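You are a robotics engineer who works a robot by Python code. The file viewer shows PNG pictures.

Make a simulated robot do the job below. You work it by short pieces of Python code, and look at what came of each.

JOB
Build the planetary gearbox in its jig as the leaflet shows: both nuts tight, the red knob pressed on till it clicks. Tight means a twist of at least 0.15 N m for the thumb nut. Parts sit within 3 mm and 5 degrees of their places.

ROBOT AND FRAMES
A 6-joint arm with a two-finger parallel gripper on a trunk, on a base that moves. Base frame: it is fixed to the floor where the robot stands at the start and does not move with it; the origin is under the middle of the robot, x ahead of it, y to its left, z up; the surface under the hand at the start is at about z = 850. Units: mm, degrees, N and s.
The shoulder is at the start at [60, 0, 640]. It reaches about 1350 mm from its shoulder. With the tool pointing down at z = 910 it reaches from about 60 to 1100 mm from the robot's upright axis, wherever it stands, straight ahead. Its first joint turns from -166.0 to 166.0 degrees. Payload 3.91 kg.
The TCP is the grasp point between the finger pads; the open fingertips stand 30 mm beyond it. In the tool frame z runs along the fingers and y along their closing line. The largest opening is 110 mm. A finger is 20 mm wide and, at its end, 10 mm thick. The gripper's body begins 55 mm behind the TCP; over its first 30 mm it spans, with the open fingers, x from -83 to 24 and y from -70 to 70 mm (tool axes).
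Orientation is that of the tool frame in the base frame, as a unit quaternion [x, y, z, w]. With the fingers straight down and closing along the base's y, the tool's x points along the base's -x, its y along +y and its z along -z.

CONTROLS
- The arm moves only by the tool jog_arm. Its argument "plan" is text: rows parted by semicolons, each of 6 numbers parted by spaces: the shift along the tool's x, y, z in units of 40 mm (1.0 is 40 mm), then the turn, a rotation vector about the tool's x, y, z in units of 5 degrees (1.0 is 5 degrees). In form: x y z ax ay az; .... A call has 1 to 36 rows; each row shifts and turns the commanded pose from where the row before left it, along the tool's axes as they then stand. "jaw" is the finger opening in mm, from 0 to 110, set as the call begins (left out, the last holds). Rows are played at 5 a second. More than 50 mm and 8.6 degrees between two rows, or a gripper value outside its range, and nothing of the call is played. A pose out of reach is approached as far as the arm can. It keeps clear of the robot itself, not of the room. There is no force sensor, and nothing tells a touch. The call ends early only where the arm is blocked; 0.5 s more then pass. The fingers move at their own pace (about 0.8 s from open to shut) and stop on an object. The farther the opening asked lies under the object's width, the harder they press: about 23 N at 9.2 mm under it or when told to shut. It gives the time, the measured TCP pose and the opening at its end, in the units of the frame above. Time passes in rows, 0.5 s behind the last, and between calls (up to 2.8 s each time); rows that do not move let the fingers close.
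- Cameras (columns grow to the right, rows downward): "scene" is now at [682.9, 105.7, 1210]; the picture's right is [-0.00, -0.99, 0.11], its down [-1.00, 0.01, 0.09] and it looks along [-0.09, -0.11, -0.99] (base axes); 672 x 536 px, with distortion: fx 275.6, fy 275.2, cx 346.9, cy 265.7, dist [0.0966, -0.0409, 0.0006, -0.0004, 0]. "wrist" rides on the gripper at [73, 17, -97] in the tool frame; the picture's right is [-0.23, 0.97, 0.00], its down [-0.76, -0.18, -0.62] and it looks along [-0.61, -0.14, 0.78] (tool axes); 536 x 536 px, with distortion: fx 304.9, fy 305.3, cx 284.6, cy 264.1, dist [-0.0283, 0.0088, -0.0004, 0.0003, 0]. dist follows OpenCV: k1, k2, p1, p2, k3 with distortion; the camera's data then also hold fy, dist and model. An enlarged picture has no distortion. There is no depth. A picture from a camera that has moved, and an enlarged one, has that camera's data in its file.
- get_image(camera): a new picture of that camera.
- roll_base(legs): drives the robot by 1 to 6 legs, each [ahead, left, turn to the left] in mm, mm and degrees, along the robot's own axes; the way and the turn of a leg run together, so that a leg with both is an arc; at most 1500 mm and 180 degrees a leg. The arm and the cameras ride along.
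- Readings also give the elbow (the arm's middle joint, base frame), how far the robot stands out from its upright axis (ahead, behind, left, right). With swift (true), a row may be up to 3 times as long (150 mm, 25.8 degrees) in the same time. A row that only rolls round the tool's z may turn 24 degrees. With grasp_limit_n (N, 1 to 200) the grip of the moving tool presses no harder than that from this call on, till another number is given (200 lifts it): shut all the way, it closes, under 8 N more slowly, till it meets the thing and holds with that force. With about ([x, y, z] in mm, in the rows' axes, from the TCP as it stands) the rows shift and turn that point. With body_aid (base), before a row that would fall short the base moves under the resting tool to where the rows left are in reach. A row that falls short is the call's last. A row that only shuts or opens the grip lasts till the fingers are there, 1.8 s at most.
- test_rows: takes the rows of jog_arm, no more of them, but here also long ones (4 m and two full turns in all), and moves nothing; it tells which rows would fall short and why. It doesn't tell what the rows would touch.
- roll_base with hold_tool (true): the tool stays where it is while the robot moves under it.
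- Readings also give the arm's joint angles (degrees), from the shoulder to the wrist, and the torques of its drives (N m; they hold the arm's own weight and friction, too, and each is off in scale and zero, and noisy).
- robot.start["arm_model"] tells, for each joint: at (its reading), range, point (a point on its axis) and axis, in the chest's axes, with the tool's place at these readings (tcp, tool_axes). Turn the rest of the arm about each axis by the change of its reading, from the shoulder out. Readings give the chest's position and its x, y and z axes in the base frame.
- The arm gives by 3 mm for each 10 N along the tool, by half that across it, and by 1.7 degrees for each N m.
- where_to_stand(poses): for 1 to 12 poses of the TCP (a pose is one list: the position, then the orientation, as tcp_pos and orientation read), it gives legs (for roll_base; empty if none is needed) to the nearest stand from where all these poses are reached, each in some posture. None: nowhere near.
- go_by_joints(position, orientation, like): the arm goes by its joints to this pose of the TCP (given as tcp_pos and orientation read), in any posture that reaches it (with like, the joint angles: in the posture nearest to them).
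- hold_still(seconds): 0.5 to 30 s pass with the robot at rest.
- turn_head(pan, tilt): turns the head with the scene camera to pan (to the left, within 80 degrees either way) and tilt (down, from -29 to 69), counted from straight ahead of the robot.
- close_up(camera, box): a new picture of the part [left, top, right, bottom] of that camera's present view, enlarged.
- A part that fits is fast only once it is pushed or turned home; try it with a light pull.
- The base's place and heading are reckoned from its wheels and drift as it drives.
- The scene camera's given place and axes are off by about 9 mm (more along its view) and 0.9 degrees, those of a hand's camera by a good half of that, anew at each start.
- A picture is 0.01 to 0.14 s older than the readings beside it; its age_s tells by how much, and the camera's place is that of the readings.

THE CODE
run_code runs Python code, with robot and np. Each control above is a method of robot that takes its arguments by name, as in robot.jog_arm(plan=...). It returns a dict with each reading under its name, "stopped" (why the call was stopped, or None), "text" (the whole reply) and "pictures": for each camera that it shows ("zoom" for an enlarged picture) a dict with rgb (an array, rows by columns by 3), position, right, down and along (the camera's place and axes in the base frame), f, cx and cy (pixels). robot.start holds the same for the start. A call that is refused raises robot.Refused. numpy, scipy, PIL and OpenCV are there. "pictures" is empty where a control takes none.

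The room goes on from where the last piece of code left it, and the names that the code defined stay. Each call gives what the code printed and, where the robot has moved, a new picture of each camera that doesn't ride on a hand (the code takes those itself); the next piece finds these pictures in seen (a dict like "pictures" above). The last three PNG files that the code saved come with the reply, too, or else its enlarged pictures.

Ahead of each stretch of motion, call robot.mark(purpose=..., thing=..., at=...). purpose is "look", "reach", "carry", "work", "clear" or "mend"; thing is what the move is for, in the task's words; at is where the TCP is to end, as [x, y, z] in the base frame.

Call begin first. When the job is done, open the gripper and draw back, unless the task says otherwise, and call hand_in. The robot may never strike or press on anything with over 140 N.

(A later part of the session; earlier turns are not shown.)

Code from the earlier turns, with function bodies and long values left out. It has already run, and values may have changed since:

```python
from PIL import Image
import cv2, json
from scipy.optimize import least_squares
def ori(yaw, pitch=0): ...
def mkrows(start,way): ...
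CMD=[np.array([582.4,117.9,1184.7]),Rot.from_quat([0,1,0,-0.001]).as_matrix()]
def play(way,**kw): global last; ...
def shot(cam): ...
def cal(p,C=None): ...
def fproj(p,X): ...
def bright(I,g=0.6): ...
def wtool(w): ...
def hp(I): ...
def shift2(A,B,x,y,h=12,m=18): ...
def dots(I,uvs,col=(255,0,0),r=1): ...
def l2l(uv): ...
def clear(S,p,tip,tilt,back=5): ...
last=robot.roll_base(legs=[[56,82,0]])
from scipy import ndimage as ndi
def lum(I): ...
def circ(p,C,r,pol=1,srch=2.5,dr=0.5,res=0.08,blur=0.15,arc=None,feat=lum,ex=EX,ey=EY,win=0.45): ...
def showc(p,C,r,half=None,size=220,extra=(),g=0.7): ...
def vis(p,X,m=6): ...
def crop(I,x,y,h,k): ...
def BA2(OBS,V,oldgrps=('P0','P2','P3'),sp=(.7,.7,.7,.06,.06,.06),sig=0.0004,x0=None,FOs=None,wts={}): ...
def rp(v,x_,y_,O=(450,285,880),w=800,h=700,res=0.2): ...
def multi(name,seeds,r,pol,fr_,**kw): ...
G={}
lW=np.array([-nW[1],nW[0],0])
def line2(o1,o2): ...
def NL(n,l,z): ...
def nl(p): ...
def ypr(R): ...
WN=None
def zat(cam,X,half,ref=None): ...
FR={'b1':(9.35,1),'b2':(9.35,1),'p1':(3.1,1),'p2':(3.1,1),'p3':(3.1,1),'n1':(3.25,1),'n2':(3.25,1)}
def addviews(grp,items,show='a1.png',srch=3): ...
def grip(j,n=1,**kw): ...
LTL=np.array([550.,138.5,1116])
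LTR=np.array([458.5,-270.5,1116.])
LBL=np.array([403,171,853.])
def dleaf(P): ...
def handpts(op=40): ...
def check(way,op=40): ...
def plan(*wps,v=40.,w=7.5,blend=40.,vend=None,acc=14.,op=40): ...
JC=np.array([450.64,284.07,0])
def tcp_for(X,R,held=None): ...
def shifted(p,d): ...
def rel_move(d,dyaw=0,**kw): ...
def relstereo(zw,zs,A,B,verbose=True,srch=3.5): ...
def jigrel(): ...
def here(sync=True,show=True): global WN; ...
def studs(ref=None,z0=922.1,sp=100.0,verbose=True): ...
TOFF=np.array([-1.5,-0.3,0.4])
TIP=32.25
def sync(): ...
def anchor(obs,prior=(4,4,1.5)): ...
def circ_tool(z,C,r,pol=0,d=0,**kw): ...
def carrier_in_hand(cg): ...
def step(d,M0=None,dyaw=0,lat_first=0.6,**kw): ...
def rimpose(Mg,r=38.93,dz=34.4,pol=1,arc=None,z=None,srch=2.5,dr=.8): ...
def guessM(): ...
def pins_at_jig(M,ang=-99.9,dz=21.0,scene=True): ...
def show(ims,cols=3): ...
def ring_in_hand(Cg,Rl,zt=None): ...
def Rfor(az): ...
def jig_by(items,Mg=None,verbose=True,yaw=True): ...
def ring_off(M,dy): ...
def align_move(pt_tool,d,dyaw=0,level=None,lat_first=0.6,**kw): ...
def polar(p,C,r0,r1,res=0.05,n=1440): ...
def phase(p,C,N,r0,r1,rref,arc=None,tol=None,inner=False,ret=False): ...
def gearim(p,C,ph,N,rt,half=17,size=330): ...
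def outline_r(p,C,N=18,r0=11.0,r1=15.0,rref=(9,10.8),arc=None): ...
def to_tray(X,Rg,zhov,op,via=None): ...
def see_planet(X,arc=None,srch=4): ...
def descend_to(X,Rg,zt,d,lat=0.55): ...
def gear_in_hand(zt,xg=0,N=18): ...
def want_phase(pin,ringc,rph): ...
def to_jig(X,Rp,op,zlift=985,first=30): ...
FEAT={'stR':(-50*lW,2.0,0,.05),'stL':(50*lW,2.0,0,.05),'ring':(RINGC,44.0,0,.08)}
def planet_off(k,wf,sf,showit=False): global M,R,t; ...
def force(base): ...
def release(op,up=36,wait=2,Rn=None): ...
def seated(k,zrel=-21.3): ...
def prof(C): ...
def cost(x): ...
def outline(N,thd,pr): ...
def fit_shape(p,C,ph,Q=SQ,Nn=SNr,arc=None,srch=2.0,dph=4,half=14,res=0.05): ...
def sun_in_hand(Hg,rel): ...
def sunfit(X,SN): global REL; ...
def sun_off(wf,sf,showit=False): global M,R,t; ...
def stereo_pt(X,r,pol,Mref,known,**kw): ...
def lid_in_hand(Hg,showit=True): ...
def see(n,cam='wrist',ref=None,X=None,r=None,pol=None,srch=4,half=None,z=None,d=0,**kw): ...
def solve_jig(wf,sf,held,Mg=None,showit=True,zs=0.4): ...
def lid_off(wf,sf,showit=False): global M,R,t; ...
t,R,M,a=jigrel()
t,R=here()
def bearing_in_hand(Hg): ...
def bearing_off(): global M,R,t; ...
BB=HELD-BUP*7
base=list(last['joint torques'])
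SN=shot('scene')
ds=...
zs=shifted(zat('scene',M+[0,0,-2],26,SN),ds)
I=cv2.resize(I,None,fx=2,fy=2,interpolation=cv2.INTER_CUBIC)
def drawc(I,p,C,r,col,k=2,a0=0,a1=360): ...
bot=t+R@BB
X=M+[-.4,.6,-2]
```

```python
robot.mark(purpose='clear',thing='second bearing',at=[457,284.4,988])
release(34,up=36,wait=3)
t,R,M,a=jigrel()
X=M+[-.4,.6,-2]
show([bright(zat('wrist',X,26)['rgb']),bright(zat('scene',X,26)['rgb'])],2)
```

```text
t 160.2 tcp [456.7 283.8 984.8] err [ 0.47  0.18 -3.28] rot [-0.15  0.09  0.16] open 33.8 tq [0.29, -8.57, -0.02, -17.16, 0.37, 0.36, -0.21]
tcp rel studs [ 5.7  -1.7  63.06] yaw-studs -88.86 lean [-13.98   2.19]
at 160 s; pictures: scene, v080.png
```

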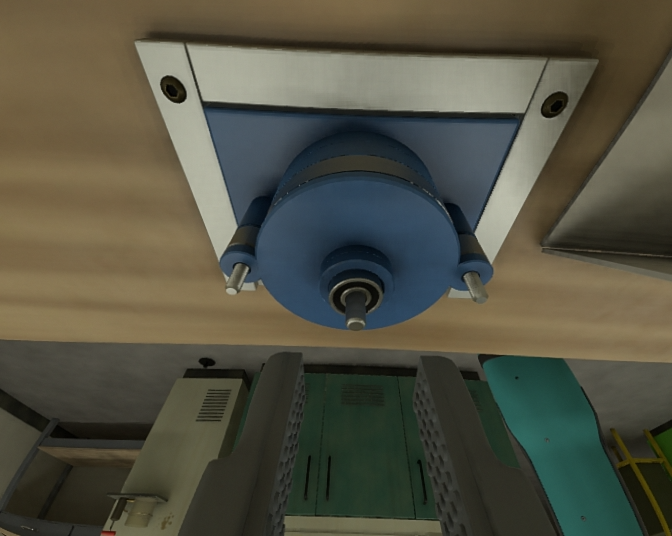

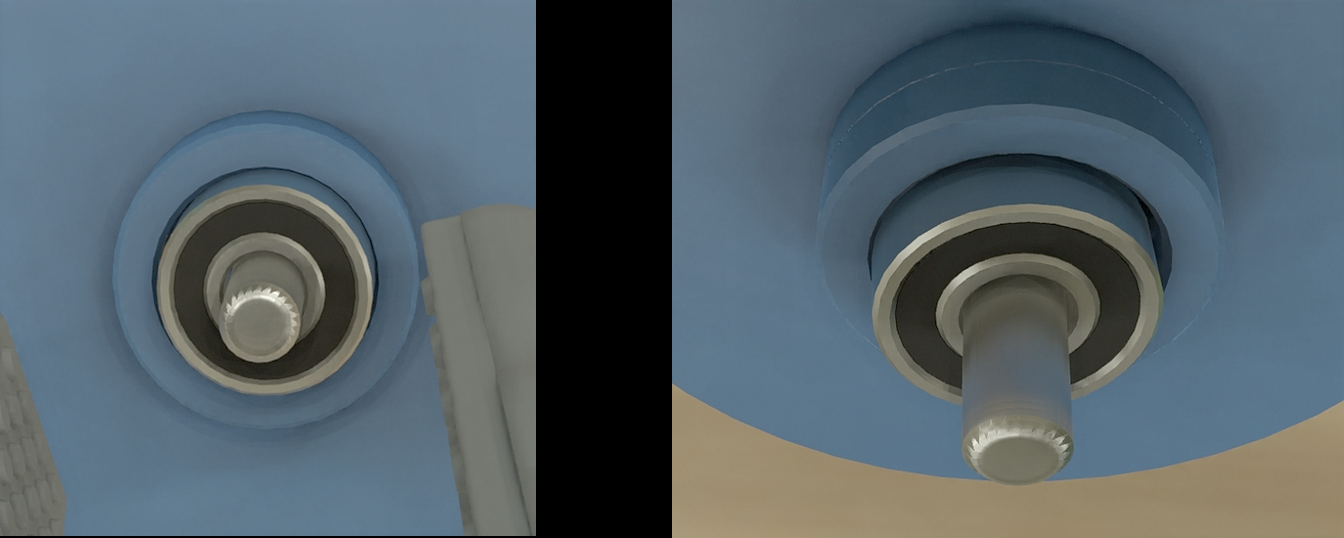

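```python
P1,i1=stereo_pt(M+[-.3,.3,-1.7],9.32,1,M,['stR','stL','scrFL','scrFR'],dr=.25,arc=[(-100,80)])
P2,i2=stereo_pt(M+[-.3,.3,-3.9],11.9,1,M,['stR','stL','scrFL','scrFR'],dr=.4,arc=[(-100,80)])
P3,i3=stereo_pt(M+[-.4,.6,14.6],3.1,0,M,['stR','stL','scrFL','scrFR'],dr=.3)
show(i1+i2+i3,6)
import glob,os
print(sorted(glob.glob('*.png'),key=os.path.getmtime)[:40], os.getcwd())
```

```text
anchor [-0.84  1.41  1.45] res [ 0.    0.18  0.1   0.44  0.02 -0.19 -0.19 -0.4 ] [('f', np.float64(1.95), 0.96), ('f', np.float64(1.95), 1.0), ('f', np.float64(5.04), 0.96), ('f', np.float64(5.06), 0.93)]
pt-M [-0.18  0.17  0.42] [0.12, 0.12] 9.36 8.98 1.0 0.68
anchor [-0.84  1.41  1.45] res [ 0.    0.18  0.1   0.44  0.02 -0.19 -0.19 -0.4 ] [('f', np.float64(1.95), 0.96), ('f', np.float64(1.95), 1.0), ('f', np.float64(5.04), 0.96), ('f', np.float64(5.06), 0.93)]
pt-M [-0.36  0.76 -3.69] [0.27, 0.27] 10.95 11.9 0.6 0.89
anchor [-0.84  1.41  1.45] res [ 0.    0.18  0.1   0.44  0.02 -0.19 -0.19 -0.4 ] [('f', np.float64(1.95), 0.97), ('f', np.float64(1.95), 1.0), ('f', np.float64(5.04), 0.96), ('f', np.float64(5.06), 0.93)]
pt-M [-0.21  0.44 14.91] [0.15, 0.15] 3.54 2.85 0.57 0.76
['wrist.png', 'scene.png', 'z1.png', 'z2.png', 'z3.png', 'm1.png', 'm2.png', 'm3.png', 'l1.png', 'l2.png', 'l3.png', 'f.png', 'g.png', 'h.png', 'h2.png', 'b.png', 'a.png', 'w.png', 'a2.png', 'a1.png', 'v000.png', 'v001.png', 'v002.png', 'v003.png', 'v004.png', 'v005.png', 'v006.png', 'v007.png', 'w1.png', 'v008.png', 'v009.png', 'v010.png', 'v011.png', 'v012.png', 'v013.png', 'w2.png', 'v014.png', 'v015.png', 'v016.png', 'v017.png'] /workdir/runs/start0
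at 160 s; pictures: v081.png
```

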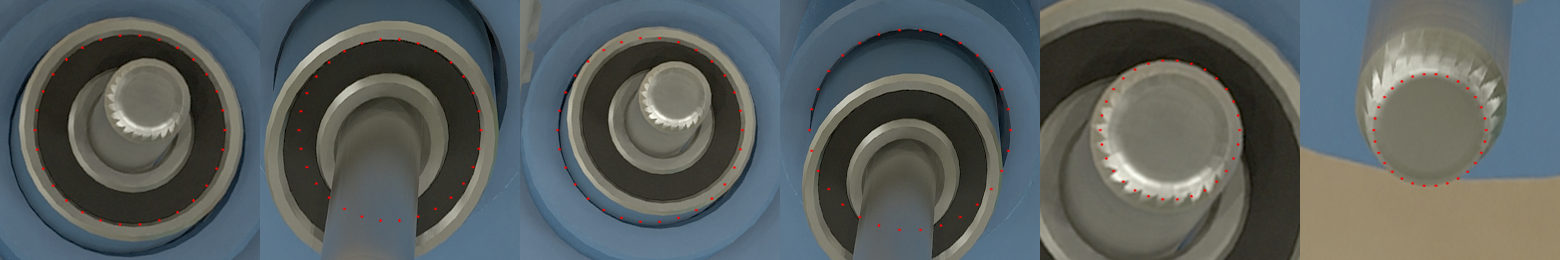

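```python
P1,i1=stereo_pt(M+[-.2,.2,0.4],9.32,1,M,['stR','stL','scrFL','scrFR'],dr=.25)
P1,i2=stereo_pt(M+[-.2,.2,0.4],5.8,-1,M,['stR','stL','scrFL','scrFR'],dr=.6)
show(i1+i2,4)
for f in ['l1.png','l2.png','l3.png','f.png','g.png','h.png','h2.png','m1.png','m2.png','m3.png','z1.png','z2.png','z3.png']: print(f,Image.open(f).size)
```

```text
anchor [-0.84  1.41  1.45] res [ 0.    0.18  0.1   0.44  0.02 -0.19 -0.19 -0.4 ] [('f', np.float64(1.95), 0.96), ('f', np.float64(1.95), 1.0), ('f', np.float64(5.04), 0.96), ('f', np.float64(5.06), 0.93)]
pt-M [-0.25  0.19  0.6 ] [0.09, 0.09] 9.28 9.01 0.94 0.37
anchor [-0.84  1.41  1.45] res [ 0.    0.18  0.1   0.44  0.02 -0.19 -0.19 -0.4 ] [('f', np.float64(1.95), 0.96), ('f', np.float64(1.95), 1.0), ('f', np.float64(5.04), 0.96), ('f', np.float64(5.06), 0.93)]
pt-M [-0.13  0.27  1.03] [0.09, 0.09] 6.21 6.03 0.75 0.52
l1.png (1072, 1072)
l2.png (1072, 1072)
l3.png (1072, 1072)
f.png (1344, 1076)
g.png (1344, 1076)
h.png (1071, 771)
h2.png (1800, 700)
m1.png (1344, 538)
m2.png (1344, 538)
m3.png (1344, 538)
z1.png (536, 536)
z2.png (672, 538)
z3.png (672, 538)
at 160 s; pictures: v082.png
```

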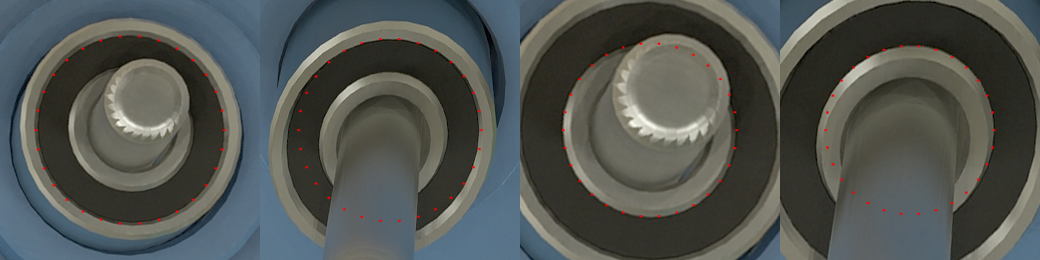

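View /workdir/runs/start0/l3.png

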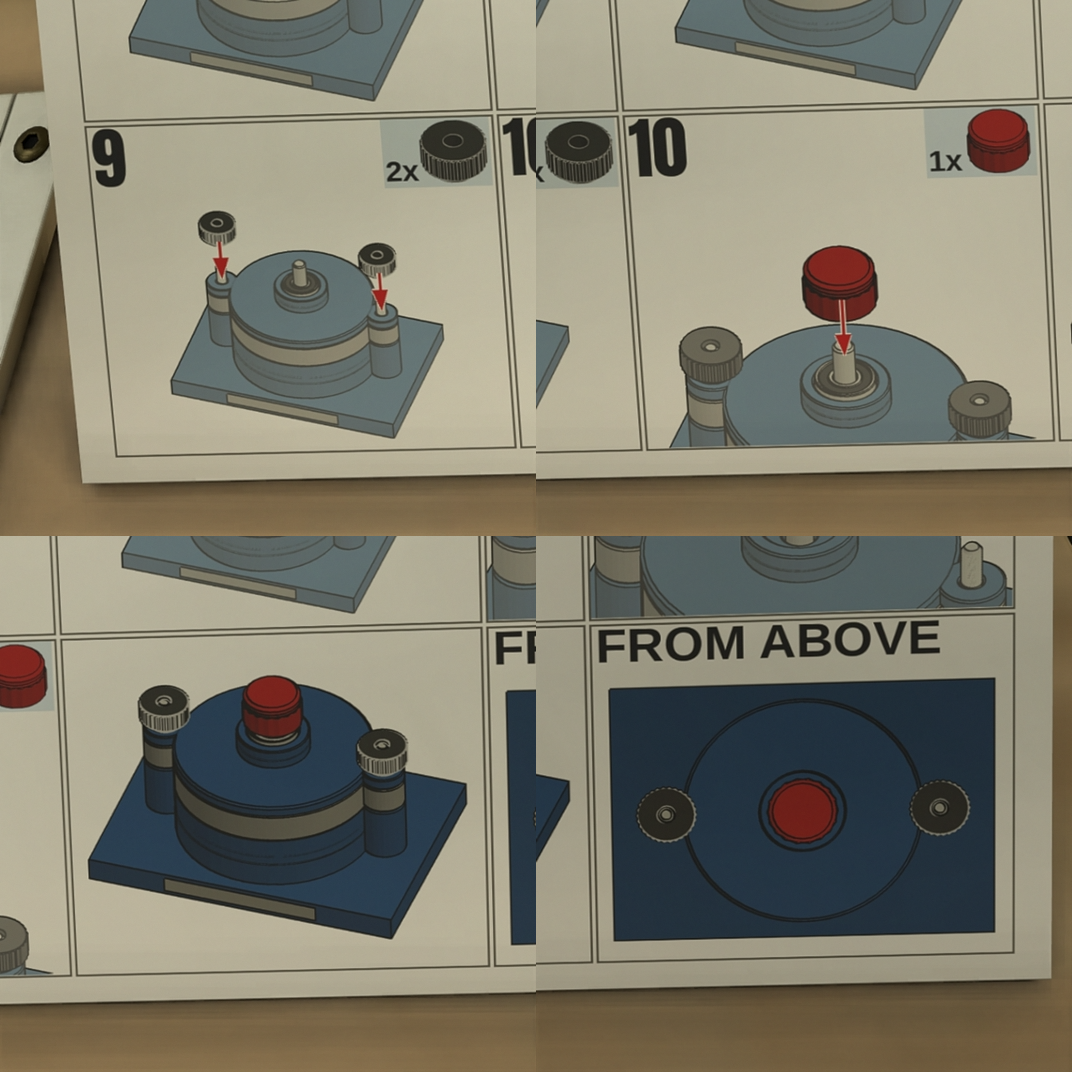

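```python
def edgepts(p,C,r,pol,nrm=(0,0,1),win=1.2,res=.04,blur=.08,arc=None):
    """edge points (as rays) of a circle near the given one"""
    nrm=np.array(nrm,float);nrm/=np.linalg.norm(nrm); e1=np.cross([0,1,0],nrm);e1/=np.linalg.norm(e1); e2=np.cross(nrm,e1)
    A=np.arange(0,360,3.)
    if arc: A=A[np.any([((A-a0)%360)<=((a1-a0)%360) for a0,a1 in arc],axis=0)]
    A=np.radians(A); tt=np.arange(-win,win,res); L=lum(p['rgb'].astype(np.float32)); out=[]
    for a_ in A:
        u=np.cos(a_)*e1+np.sin(a_)*e2; P=C+np.outer(r+tt,u); uv=fproj(p,P)
        v=ndi.map_coordinates(L,[uv[:,1],uv[:,0]],order=1); g=ndi.gaussian_filter1d(v,blur/res,order=1)
        g=np.abs(g) if pol==0 else g*pol; k=g.argmax()
        if 0<k<len(tt)-1: out.append((P[k],g[k]))
    P=np.array([o[0] for o in out]); g=np.array([o[1] for o in out]); return P[g>0.4*np.percentile(g,70)]
def fit3(views,C,r,fixr=False):
    def res(x):
        n_=np.array([x[3],x[4],1.]); n_/=np.linalg.norm(n_); out=[]
        for p,P in views:
            O=p['position']; D=P-O; Q=O+D*(((x[:3]-O)@n_)/(D@n_))[:,None]; out+=list(np.linalg.norm(Q-x[:3],axis=1)-(r if fixr else x[5]))
        return np.array(out)
    s=least_squares(res,np.r_[C,0,0,r],loss='cauchy',f_scale=.06); return s.x,np.mean(np.abs(s.fun)<.15)
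SN=shot('scene')
obs=[see('f','scene',SN,X=M+FEAT[n][0],r=FEAT[n][1],pol=FEAT[n][2],srch=4.5,dr=.15) for n in ['stR','stL','scrFL','scrFR']]
ds=anchor(obs,prior=(4,4,2))
zs=shifted(zat('scene',M,20,SN),ds); zw=cal(zat('wrist',M,20))
C=M+[-.2,.2,.6]
Ps=edgepts(zs,C,9.32,1); Pw=edgepts(zw,C,9.32,1,win=.8)
for nm_,vw in (('both',[(zs,Ps),(zw,Pw)]),('scene',[(zs,Ps)]),('wrist',[(zw,Pw)])):
    x,fr=fit3(vw,C,9.32,fixr=nm_!='both'); print(nm_,x[:3]-M,np.degrees(x[3:5]),x[5].round(2),fr)
C=M+[-.2,.2,-3.7]
Ps2=edgepts(zs,C,11.9,1,win=.6,arc=[(-100,80)]);
ims=[]
for p,P in ((zs,np.r_[Ps,Ps2]),(zw,Pw)):
    I=cv2.resize(np.ascontiguousarray(bright(p['rgb'])),None,fx=1.4,fy=1.4,interpolation=cv2.INTER_CUBIC)
    for u in fproj(p,P): cv2.circle(I,(int((u[0]+.5)*1.4),int((u[1]+.5)*1.4)),1,(255,0,0),-1)
    ims.append(I)
show(ims,2); print(zs['position']-M,zw['position']-M)
```

```text
anchor [-0.84  1.41  1.45] res [ 0.    0.18  0.1   0.44  0.02 -0.19 -0.19 -0.4 ] [('f', np.float64(1.95), 0.96), ('f', np.float64(1.95), 1.0), ('f', np.float64(5.04), 0.96), ('f', np.float64(5.06), 0.93)]
both [-0.34  0.32  1.03] [ 1.11 -2.35] 9.29 0.7857142857142857
scene [-0.14  0.6   1.46] [ 2.37 -4.42] 9.32 0.8666666666666667
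wrist [-0.21  0.22  0.34] [ 0.95 -2.52] 9.32 0.9416666666666667
[83.83 -9.09 75.47] [-37.81  22.62 185.12]
at 160 s; pictures: v083.png
```

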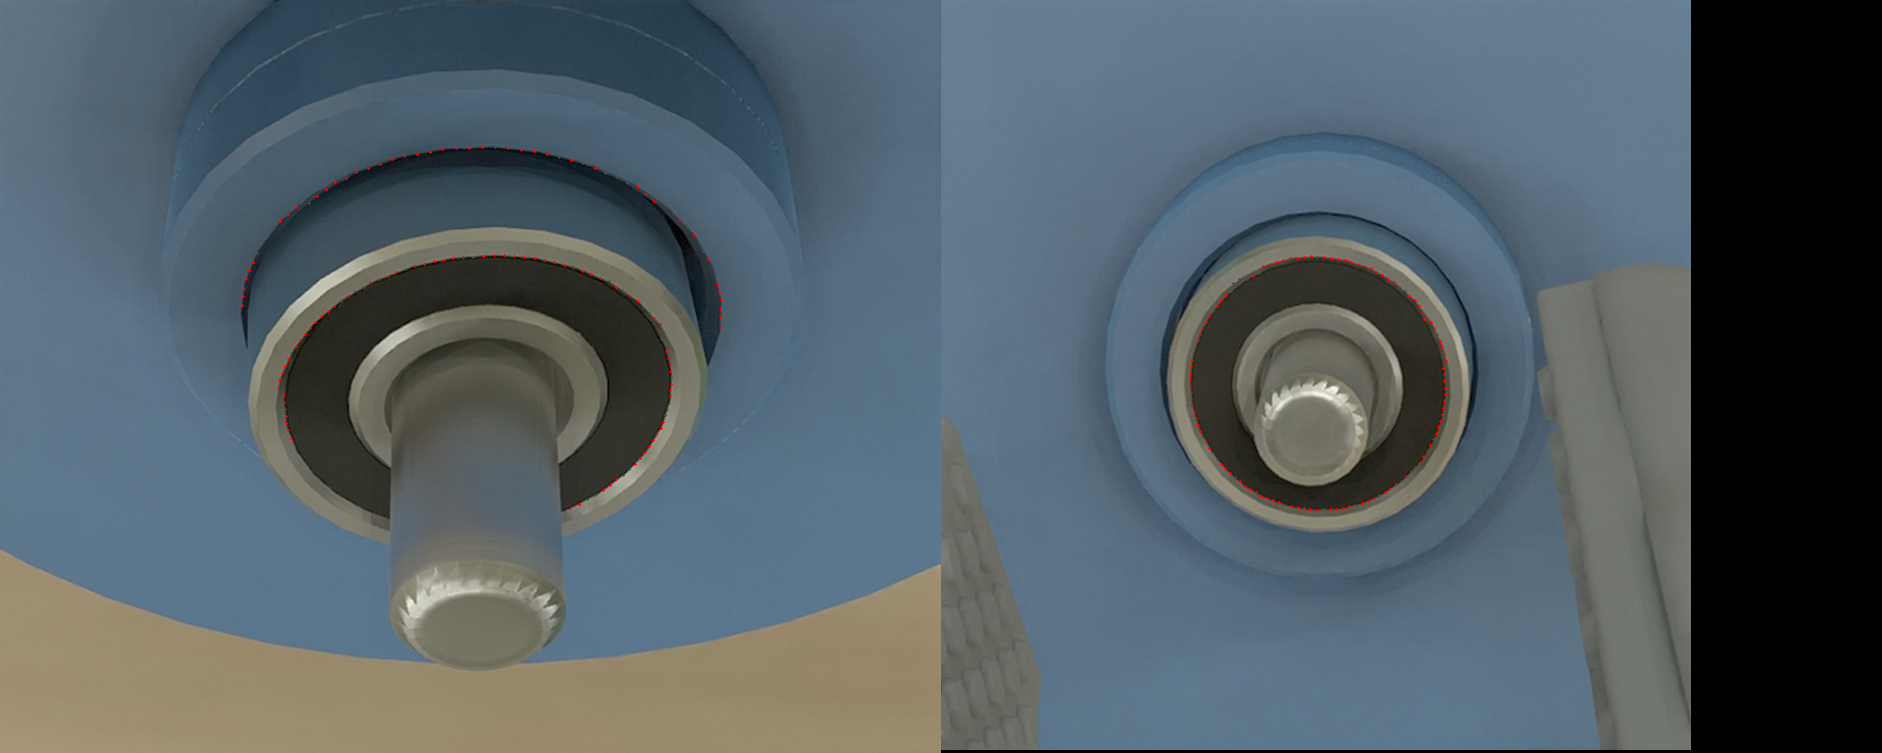

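```python
Rv=ori(-9.9,0)
robot.mark(purpose='work',thing='press the second bearing home',at=[450.3,284.4,951])
tgt=M+[-.3,.3,TIP+9]
way=plan((M+[-.3,.3,TIP+24],Rv),(tgt,Rv),v=20,vend=4,acc=8,blend=6,op=16)
play(way,jaw=15)
base=list(last['joint torques'])
t,R,M,a=jigrel()
X=M+[-.4,.6,2]
show([bright(zat('wrist',X,26)['rgb']),bright(zat('scene',X,26)['rgb'])],2)
```

```text
6 rows {'leaf': (72.4, (0, 'body')), 'wall': (332.6, (0, 'head')), 'forearm': (119.6, 0), 'upperarm': (110.5, 0)}
t 161.9 tcp [452.5 285.9 964.8] err [3.18 0.71 0.19] rot [-0.22  0.13 -0.08] open 14.9 tq [-0.4, -4.46, 0.33, -16.7, 0.1, -0.03, -0.16]
tcp rel studs [-0.63  0.9  41.93] yaw-studs -90.15 lean [-0.19 -0.15]
at 162 s; pictures: scene, v084.png
```

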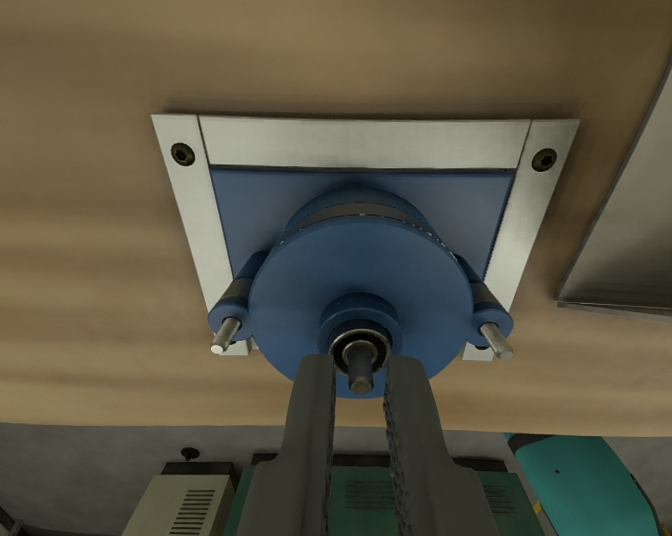

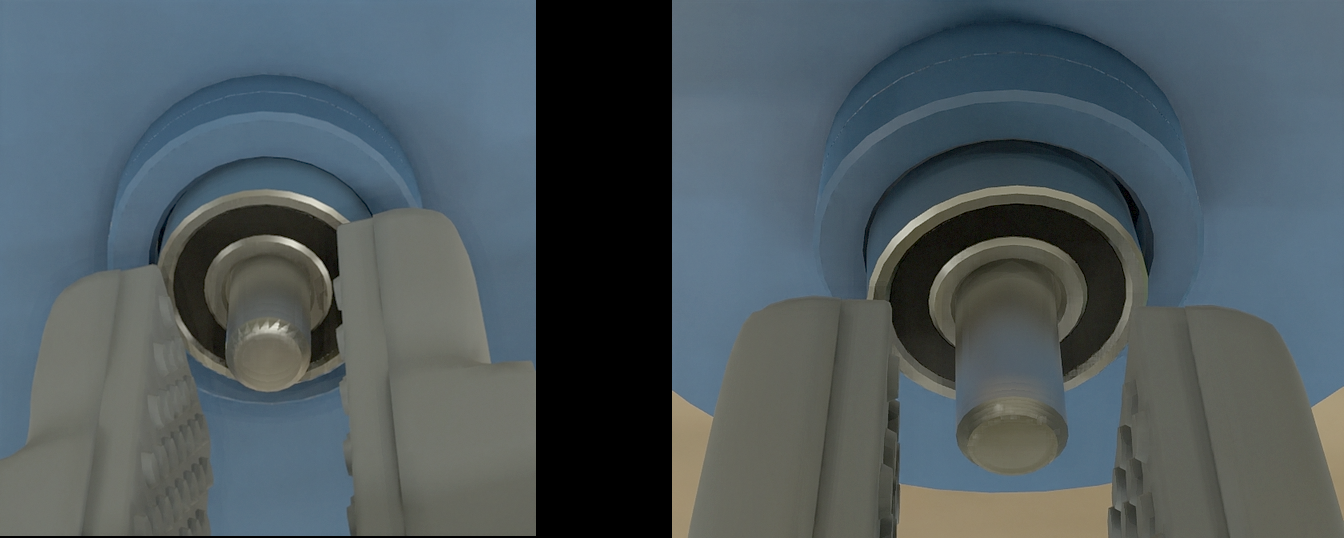

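```python
rel_move([0.2,-0.4,-13.2],v=5,vend=1.5)
force(base)
t,R,M,a=jigrel()
X=M+[-.4,.6,-1]
show([bright(zat('wrist',X,22)['rgb']),bright(zat('scene',X,22)['rgb'])],2)
```

```text
t 162.9 tcp [451.4 284.  952.2] err [ 0.51 -0.56  1.83] rot [-0.07 -0.06  0.01] open 14.9 tq [-0.66, -4.22, 0.85, -16.22, 0.04, 0.3, -0.01]
force rad/tan/up [ 1.1 -0.   0.5]
tcp rel studs [ 0.06 -0.09 30.46] yaw-studs -90.08 lean [-0.17 -0.03]
at 163 s; pictures: scene, v085.png
```

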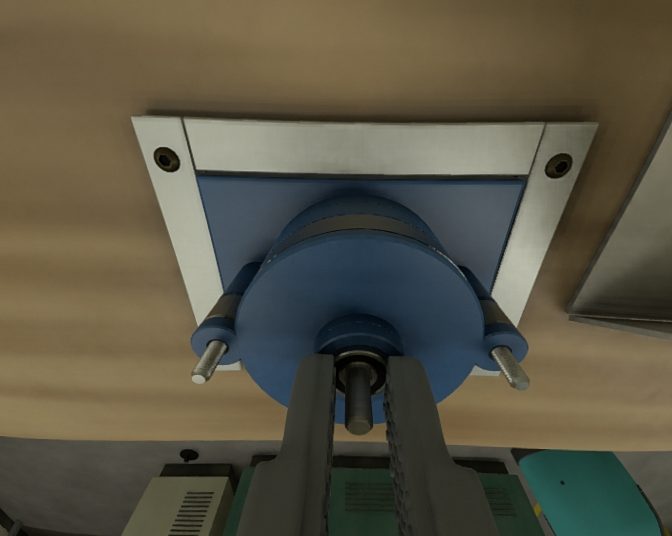

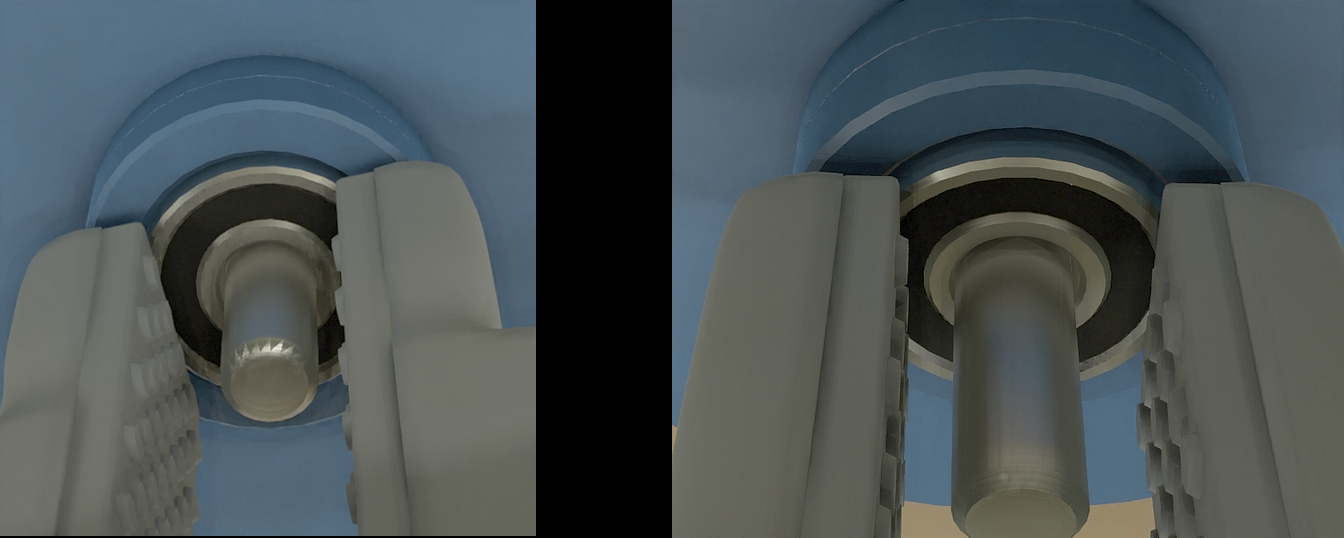

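```python
rel_move([-0.1,0.1,-2.5],v=2,vend=1.5)
force(base)
t,R,M,a=jigrel()
X=M+[-.4,.6,-1]
show([bright(zat('wrist',X,22)['rgb']),bright(zat('scene',X,22)['rgb'])],2)
```

```text
t 163.6 tcp [451.4 284.  952.2] err [ 1.13 -0.56  2.77] rot [-0.07 -0.05  0.1 ] open 14.8 tq [-0.38, -0.67, 0.26, -13.64, 0.16, -0.32, -0.05]
force rad/tan/up [-1.7 -0.2  6.8]
tcp rel studs [-0.13 -0.17 29.91] yaw-studs -90.11 lean [-0.11  0.01]
at 164 s; pictures: scene, v086.png
```

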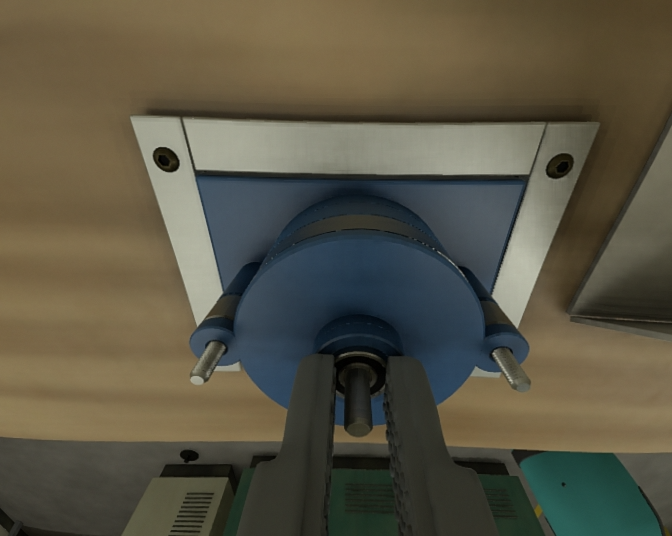

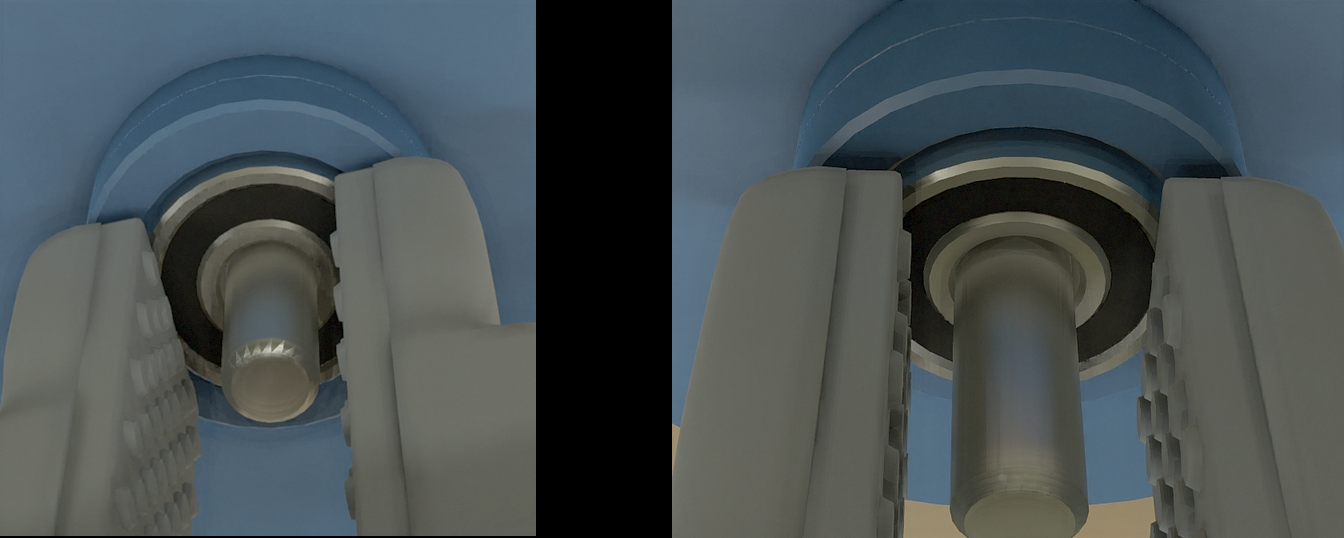

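```python
ims=[]
for s_ in (-50,50):
    X=M+lW*s_+[0,0,-7]
    for cam in ('scene','wrist'):
        z=zat(cam,X,11); ims.append(bright(z['rgb']))
show(ims,2)
print(nl(JC),[nl(JC+lW*s_) for s_ in (-50,50)],'JC',JC)
print(nl(LTL),nl(LTR),nl(LBL))
for s_ in (-50,50):
    X=JC+lW*s_
    for zt_ in (955,943):
        print(s_,zt_,[(yw,)+(lambda c:(c['leaf'][0],c['leaf'][1][1][:2]))(check([(np.r_[X[:2],zt_],ori(yw))],30)) for yw in range(-150,211,15)])
```

```text
[395.09 357.32   0.  ] [array([395.09, 307.32,   0.  ]), array([395.09, 407.32,   0.  ])] JC [450.64 284.07   0.  ]
[ 518.  231. 1116.] [ 498.18 -187.64 1116.  ] [367.6  237.74 853.  ]
-50 955 [(-150, 38.8, 'bo'), (-135, 31.0, 'bo'), (-120, 32.6, 'bo'), (-105, 30.6, 'he'), (-90, 15.9, 'he'), (-75, 3.8, 'he'), (-60, -0.4, 'he'), (-45, 0.6, 'he'), (-30, 11.4, 'he'), (-15, 28.0, 'he'), (0, 30.8, 'bo'), (15, 32.9, 'bo'), (30, 38.8, 'bo'), (45, 31.0, 'bo'), (60, 32.6, 'bo'), (75, 43.0, 'bo'), (90, 56.6, 'wc'), (105, 36.3, 'wc'), (120, 17.4, 'wc'), (135, 1.8, 'wc'), (150, 0.5, 'wc'), (165, 16.5, 'wc'), (180, 30.8, 'bo'), (195, 32.9, 'bo'), (210, 38.8, 'bo')]
-50 943 [(-150, 33.2, 'bo'), (-135, 26.5, 'bo'), (-120, 30.3, 'bo'), (-105, 24.7, 'he'), (-90, 10.1, 'he'), (-75, -1.7, 'he'), (-60, -5.0, 'he'), (-45, -3.1, 'he'), (-30, 9.3, 'he'), (-15, 26.7, 'he'), (0, 26.4, 'bo'), (15, 30.7, 'bo'), (30, 33.2, 'bo'), (45, 26.5, 'bo'), (60, 30.3, 'bo'), (75, 42.3, 'bo'), (90, 50.6, 'wc'), (105, 30.3, 'wc'), (120, 11.4, 'wc'), (135, -4.1, 'wc'), (150, -2.9, 'wc'), (165, 15.3, 'wc'), (180, 26.4, 'bo'), (195, 30.7, 'bo'), (210, 33.2, 'bo')]
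50 955 [(-150, 118.2, 'bo'), (-135, 118.0, 'he'), (-120, 103.2, 'he'), (-105, 89.8, 'he'), (-90, 81.0, 'he'), (-75, 78.4, 'he'), (-60, 82.9, 'he'), (-45, 93.7, 'he'), (-30, 109.0, 'he'), (-15, 118.3, 'bo'), (0, 121.8, 'bo'), (15, 120.7, 'bo'), (30, 118.2, 'bo'), (45, 121.5, 'bo'), (60, 129.0, 'wc'), (75, 108.4, 'wc'), (90, 90.6, 'wc'), (105, 78.3, 'wc'), (120, 74.5, 'wc'), (135, 80.7, 'wc'), (150, 95.4, 'wc'), (165, 115.7, 'wc'), (180, 121.8, 'bo'), (195, 120.7, 'bo'), (210, 118.2, 'bo')]
50 943 [(-150, 116.2, 'bo'), (-135, 114.4, 'he'), (-120, 99.1, 'he'), (-105, 85.9, 'he'), (-90, 77.6, 'he'), (-75, 75.8, 'he'), (-60, 81.0, 'he'), (-45, 92.4, 'he'), (-30, 108.2, 'he'), (-15, 116.3, 'bo'), (0, 120.5, 'bo'), (15, 118.1, 'bo'), (30, 116.2, 'bo'), (45, 120.2, 'bo'), (60, 124.2, 'wc'), (75, 103.6, 'wc'), (90, 86.1, 'wc'), (105, 74.5, 'wc'), (120, 71.7, 'wc'), (135, 78.9, 'wc'), (150, 94.4, 'wc'), (165, 115.1, 'wc'), (180, 120.5, 'bo'), (195, 118.1, 'bo'), (210, 116.2, 'bo')]
at 164 s; pictures: v087.png
```

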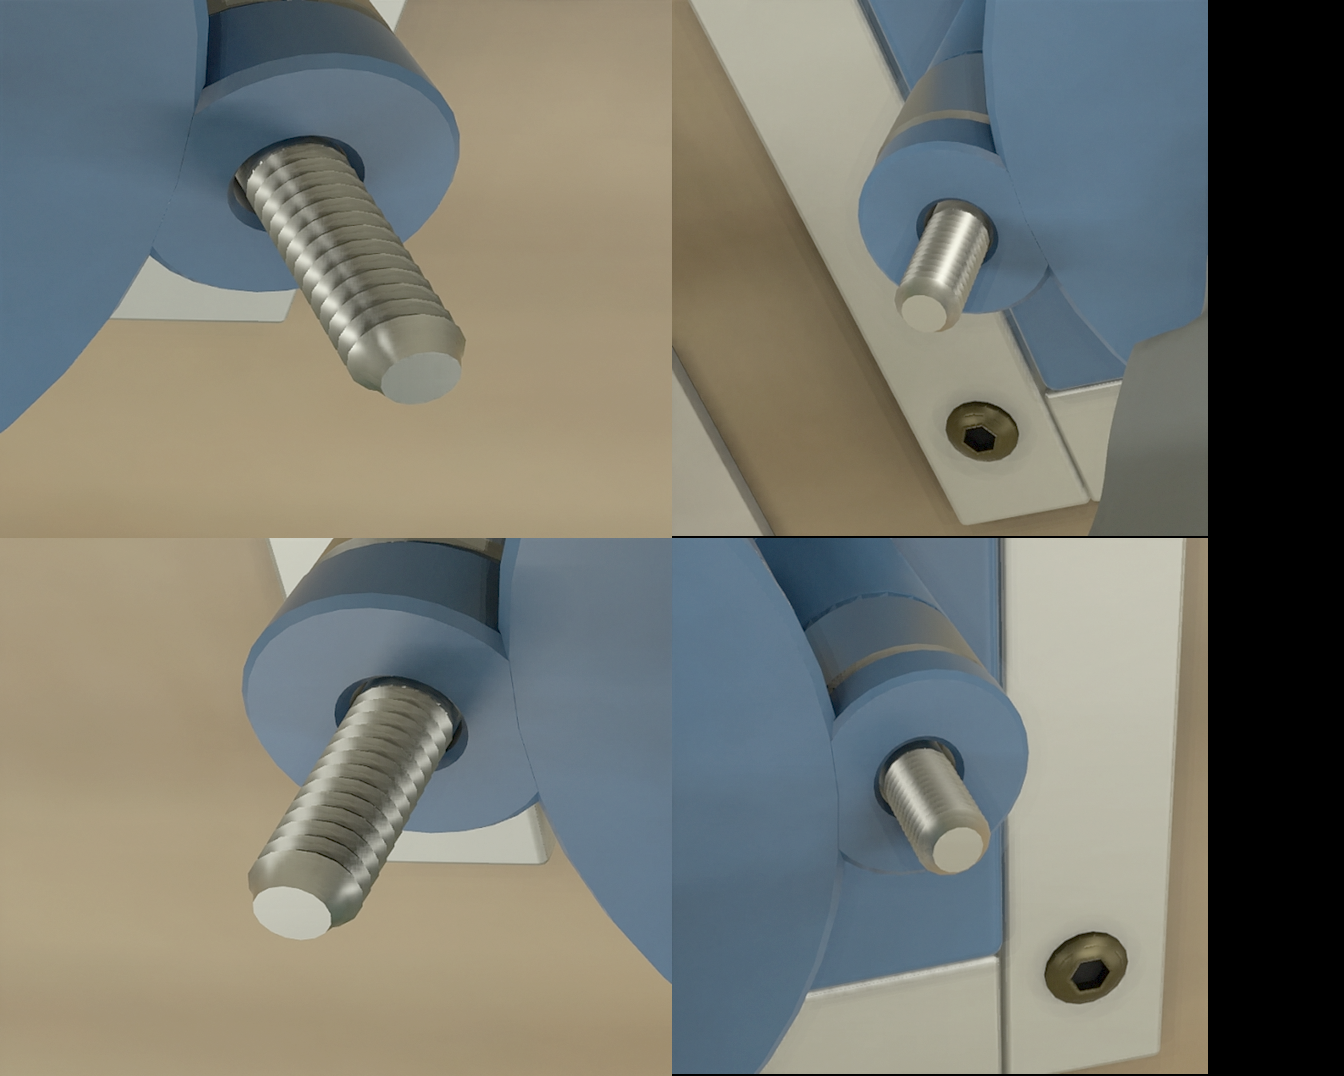

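```python
print(FR); print(TOFF)
print(nl(G['n1']),nl(G['n2']),nl(G['knob']))
for yw in (40,80.1,110):
    Rg=ori(yw,0); way=to_tray(G['n2'],Rg,872.3+TIP+14,34)
    print(yw,robot.test_rows(plan=mkrows(CMD,way))['text'][:300])
```

```text
{'b1': (9.35, 1), 'b2': (9.35, 1), 'p1': (3.1, 1), 'p2': (3.1, 1), 'p3': (3.1, 1), 'n1': (3.25, 1), 'n2': (3.25, 1), 'scrFL': (5.0, 1), 'scrFR': (5.0, 1), 'scrNR': (5.0, 1), 'scrNL': (5.0, 1), 'pin1': (2.88, 0), 'pin2': (2.88, 0), 'pin3': (2.88, 0), 'ringF': (3.95, 0), 'ringN': (3.95, 0), 'q0': (2.88, 0), 'q1': (2.88, 0), 'q2': (2.88, 0), 'lidL': (3.88, 0), 'lidR': (3.88, 0), 'lidB': (12.0, 0)}
[-1.5 -0.3  0.4]
[785.14 122.94 872.28] [736.67  70.18 872.42] [807.38  54.32 873.66]
22 rows {'leaf': (63.3, (10, 'wcam')), 'wall': (46.0, (21, 'head')), 'forearm': (23.8, 21), 'upperarm': (50.7, 21)}
40 every row is in reach
27 rows {'leaf': (51.6, (11, 'wcam')), 'wall': (75.3, (24, 'body')), 'forearm': (23.8, 26), 'upperarm': (50.7, 26)}
80.1 every row is in reach
31 rows {'leaf': (47.4, (12, 'wcam')), 'wall': (71.0, (30, 'body')), 'forearm': (23.8, 30), 'upperarm': (50.7, 30)}
110 every row is in reach
at 164 s; pictures: scene
```

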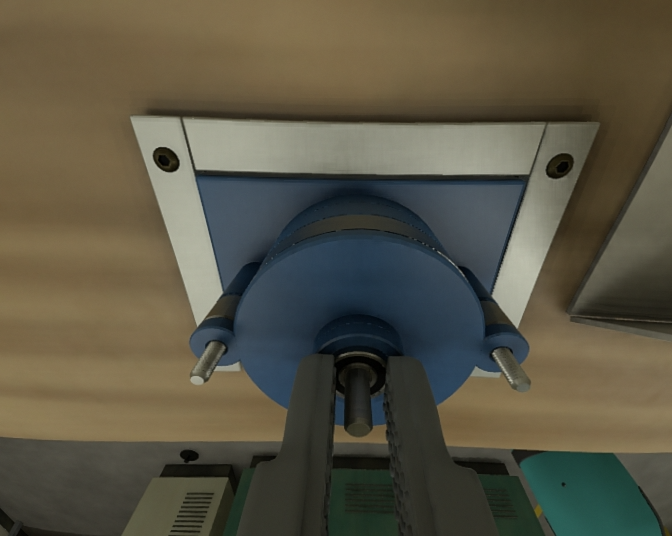

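```python
t,R=here(show=False)
Rg=ori(80.1,0); X=G['n2']; zh=872.3+TIP+14
robot.mark(purpose='reach',thing='first thumb nut',at=[X[0],X[1],896.5])
way=to_tray(X,Rg,zh,34); play(way,jaw=34)
t,R=here()
dz=np.array([0,0,last['tcp_pos'][2]+TOFF[2]-t[2]]); print(dz)
o=see('n2',X=X-dz,srch=5,half=15,dr=.3); print(o['c']-t,o['r'],o['fr'])
show([bright(zat('wrist',X-dz,20)['rgb'],.5),bright(zat('scene',X-dz,20)['rgb'],.5),o['im']],3)
```

```text
27 rows {'leaf': (51.6, (11, 'wcam')), 'wall': (75.3, (24, 'body')), 'forearm': (23.8, 26), 'upperarm': (50.7, 26)}
t 169.5 tcp [738.1 -56.1 917.1] err [ 0.34  1.42 -1.45] rot [-0.01 -0.16  0.33] open 33.7 tq [0.23, -30.51, 0.52, -16.81, 0.24, 0.04, -0.11]
wrist-derived [737.42 -57.34 916.85] yaw/lean [80.33  0.07 -0.01] | vs cmd [-0.35  0.18 -1.7 ]
[0.   0.   0.65]
[  0.1   -0.9  -45.08] 3.2829612609847283 1.0
at 169 s; pictures: scene, v088.png
```

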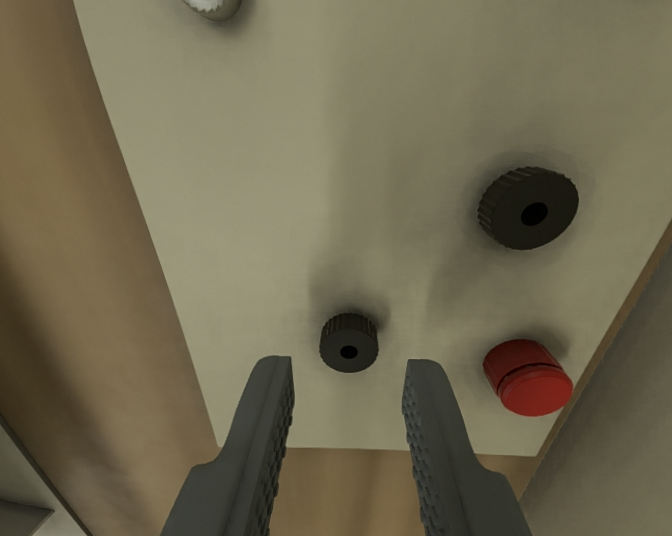

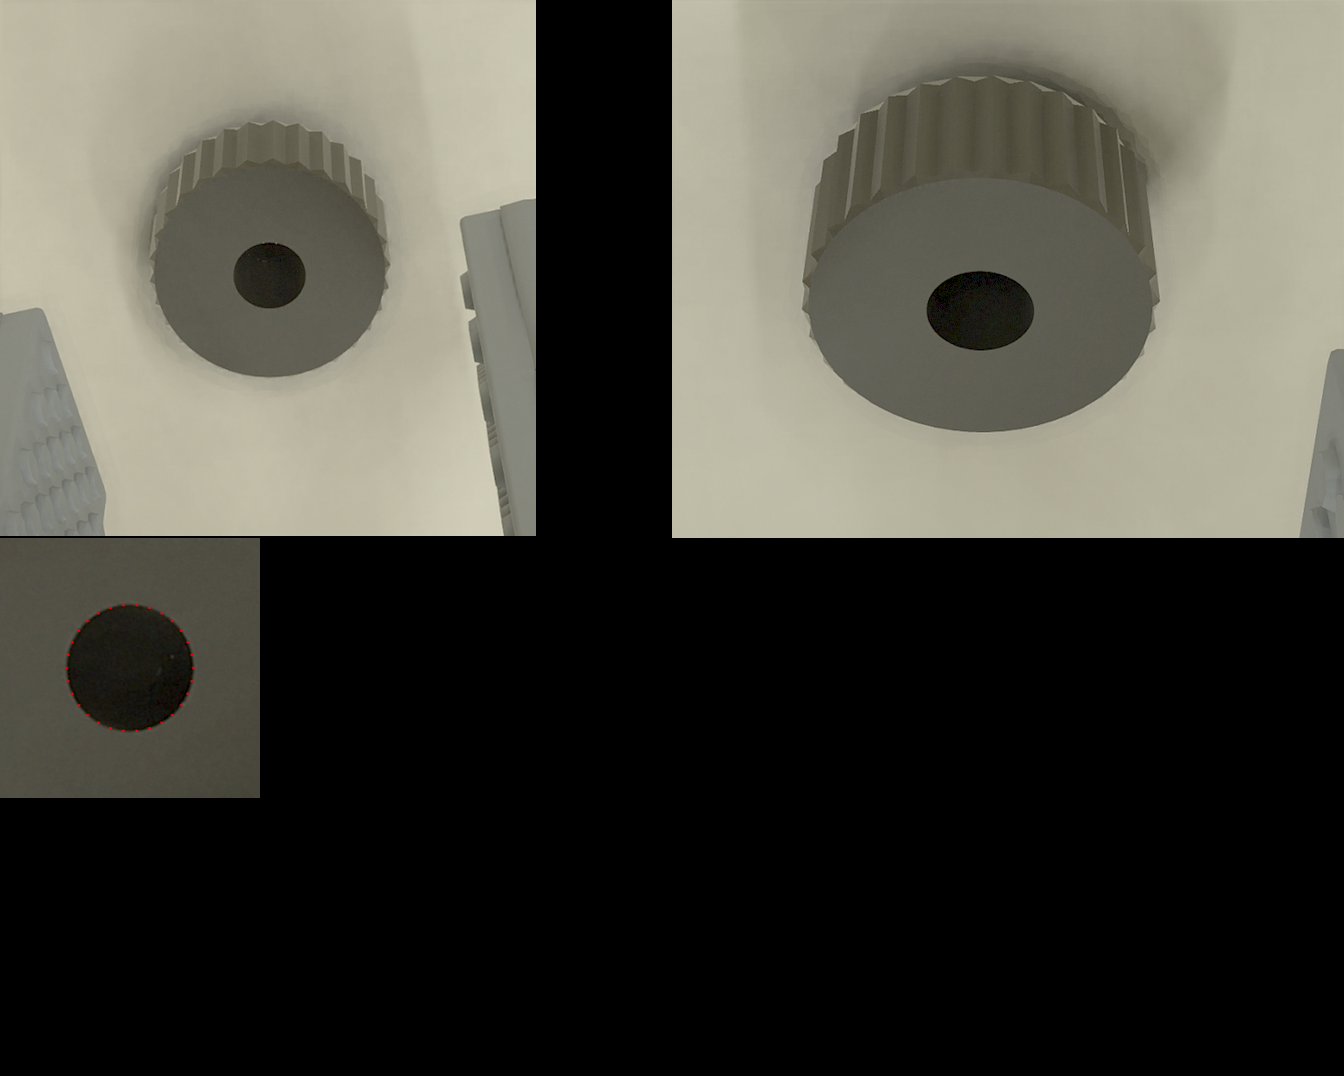

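```python
c=o['c']; z=zat('wrist',c,15)
oo=see('n2',X=c,z=z,r=10.4,pol=1,srch=.6,dr=.4,arc=[(200,320)]); print('top face',oo['c']-c,oo['r'],oo['fr'])
o1=see('n1',X=G['n1']-dz,srch=4,half=15,dr=.3); print('n1',o1['c']-t,o1['r'],o1['fr'],'dist',np.linalg.norm((o1['c']-c)[:2]),np.linalg.norm((G['n1']-G['n2'])[:2]))
SN=shot('scene')
s2=see('n2','scene',SN,X=c,srch=5,half=15,dr=.3); s1=see('n1','scene',SN,X=o1['c'],srch=5,half=15,dr=.3)
print('scene',s2['c']-c,s2['r'],s2['fr'],s1['c']-o1['c'],s1['r'],s1['fr'],np.linalg.norm((s1['c']-s2['c'])[:2]))
print('scene cam in tool',R.T@(s2['p']['position']-t))
# side view of the nut from the scene camera: bottom edge of the knurl
zk=zat('scene',G['knob']-dz+[0,0,-5],20,SN); zk2=zat('wrist',G['knob']-dz+[0,0,-5],20)
zn=zat('scene',o1['c']+[0,0,-5],18,SN)
show([oo['im'],o1['im'],s2['im'],s1['im']],4)
show([bright(zk['rgb'],.5),bright(zk2['rgb'],.5),bright(zn['rgb'],.5)],2)
```

```text
top face [-0.04 -0.25  0.  ] 10.76400172851492 0.5901639344262295
n1 [ 54.08  42.23 -45.22] 3.1725119663010353 0.5 dist 69.09038311293251 71.64071392401371
scene [-1.39 -0.64  0.  ] 3.294240956244341 1.0 [1.85 0.02 0.  ] 3.310091797995929 1.0 72.05022320417724
scene cam in tool [-74.2    1.99 -30.01]
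at 169 s; pictures: v089.png, v090.png
```

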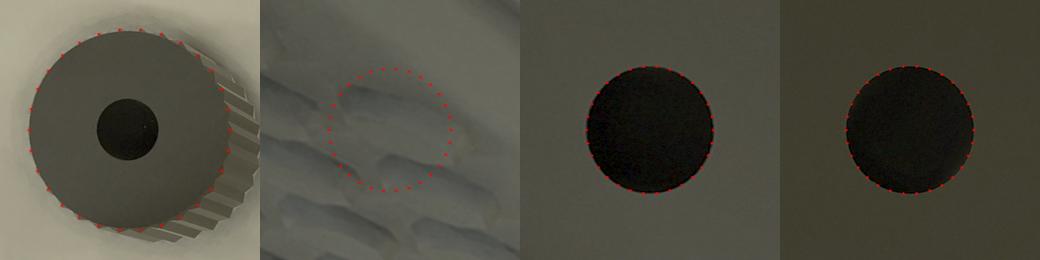

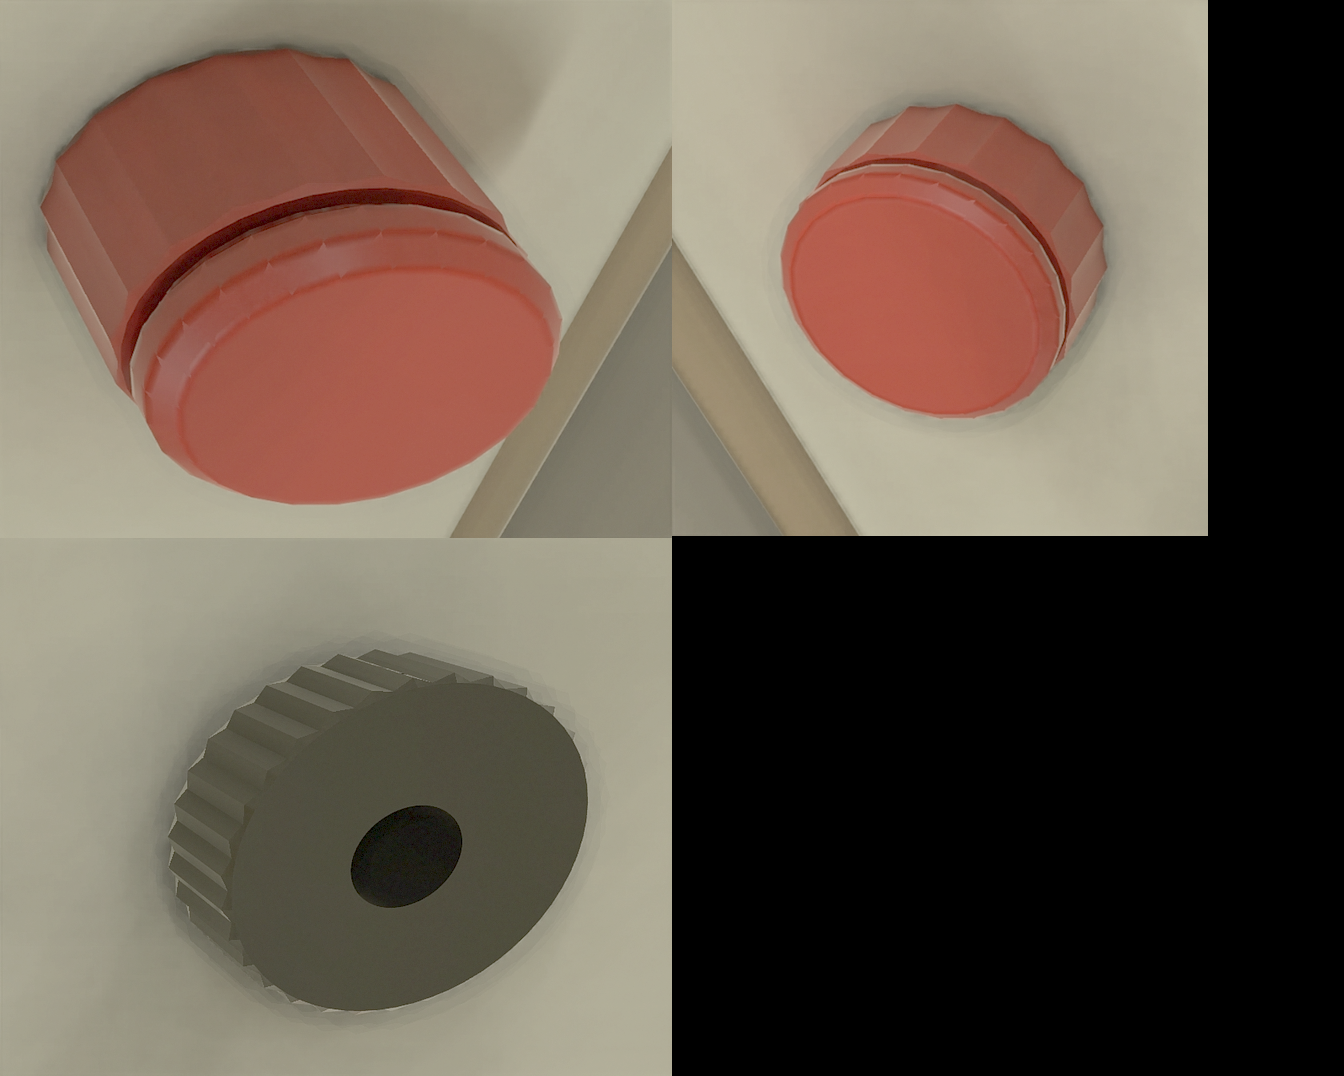

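```python
HN=np.array([0,-0.22,TIP-10.5])
tg=c-Rg@HN
descend_to(tg,Rg,tg[2],np.zeros(3))
t,R=here()
def nut_rel(Hg,srch=2.5):
    t,R=wtool(WN); z=zat('wrist',t+R@Hg,14); o=see('n2',X=t+R@Hg,z=z,srch=srch,dr=.25)
    H=R.T@(o['c']-t); print('nut in tool (at assumed depth)',H,round(o['r'],3),round(o['fr'],2)); return H,o
Hg=HN.copy(); Hg[2]=last['tcp_pos'][2]+TOFF[2]-872.42
H,o=nut_rel(Hg)
show([bright(zat('wrist',t+R@H,20)['rgb'],.5),bright(zat('scene',t+R@H,20)['rgb'],.5)],2)
```

```text
t 170.6 tcp [738.4 -56.8 893. ] err [ 1.1   1.4  -0.52] rot [-0.01 -0.16 -0.17] open 33.7 tq [-0.16, -31.12, 0.44, -16.82, 0.22, 0.09, -0.16]
wrist-derived [737.13 -57.53 893.19] yaw/lean [79.8   0.11 -0.08] | vs cmd [-0.18  0.67 -0.34]
nut in tool (at assumed depth) [-0.33  0.16 20.98] 3.268 1.0
at 171 s; pictures: scene, v091.png
```

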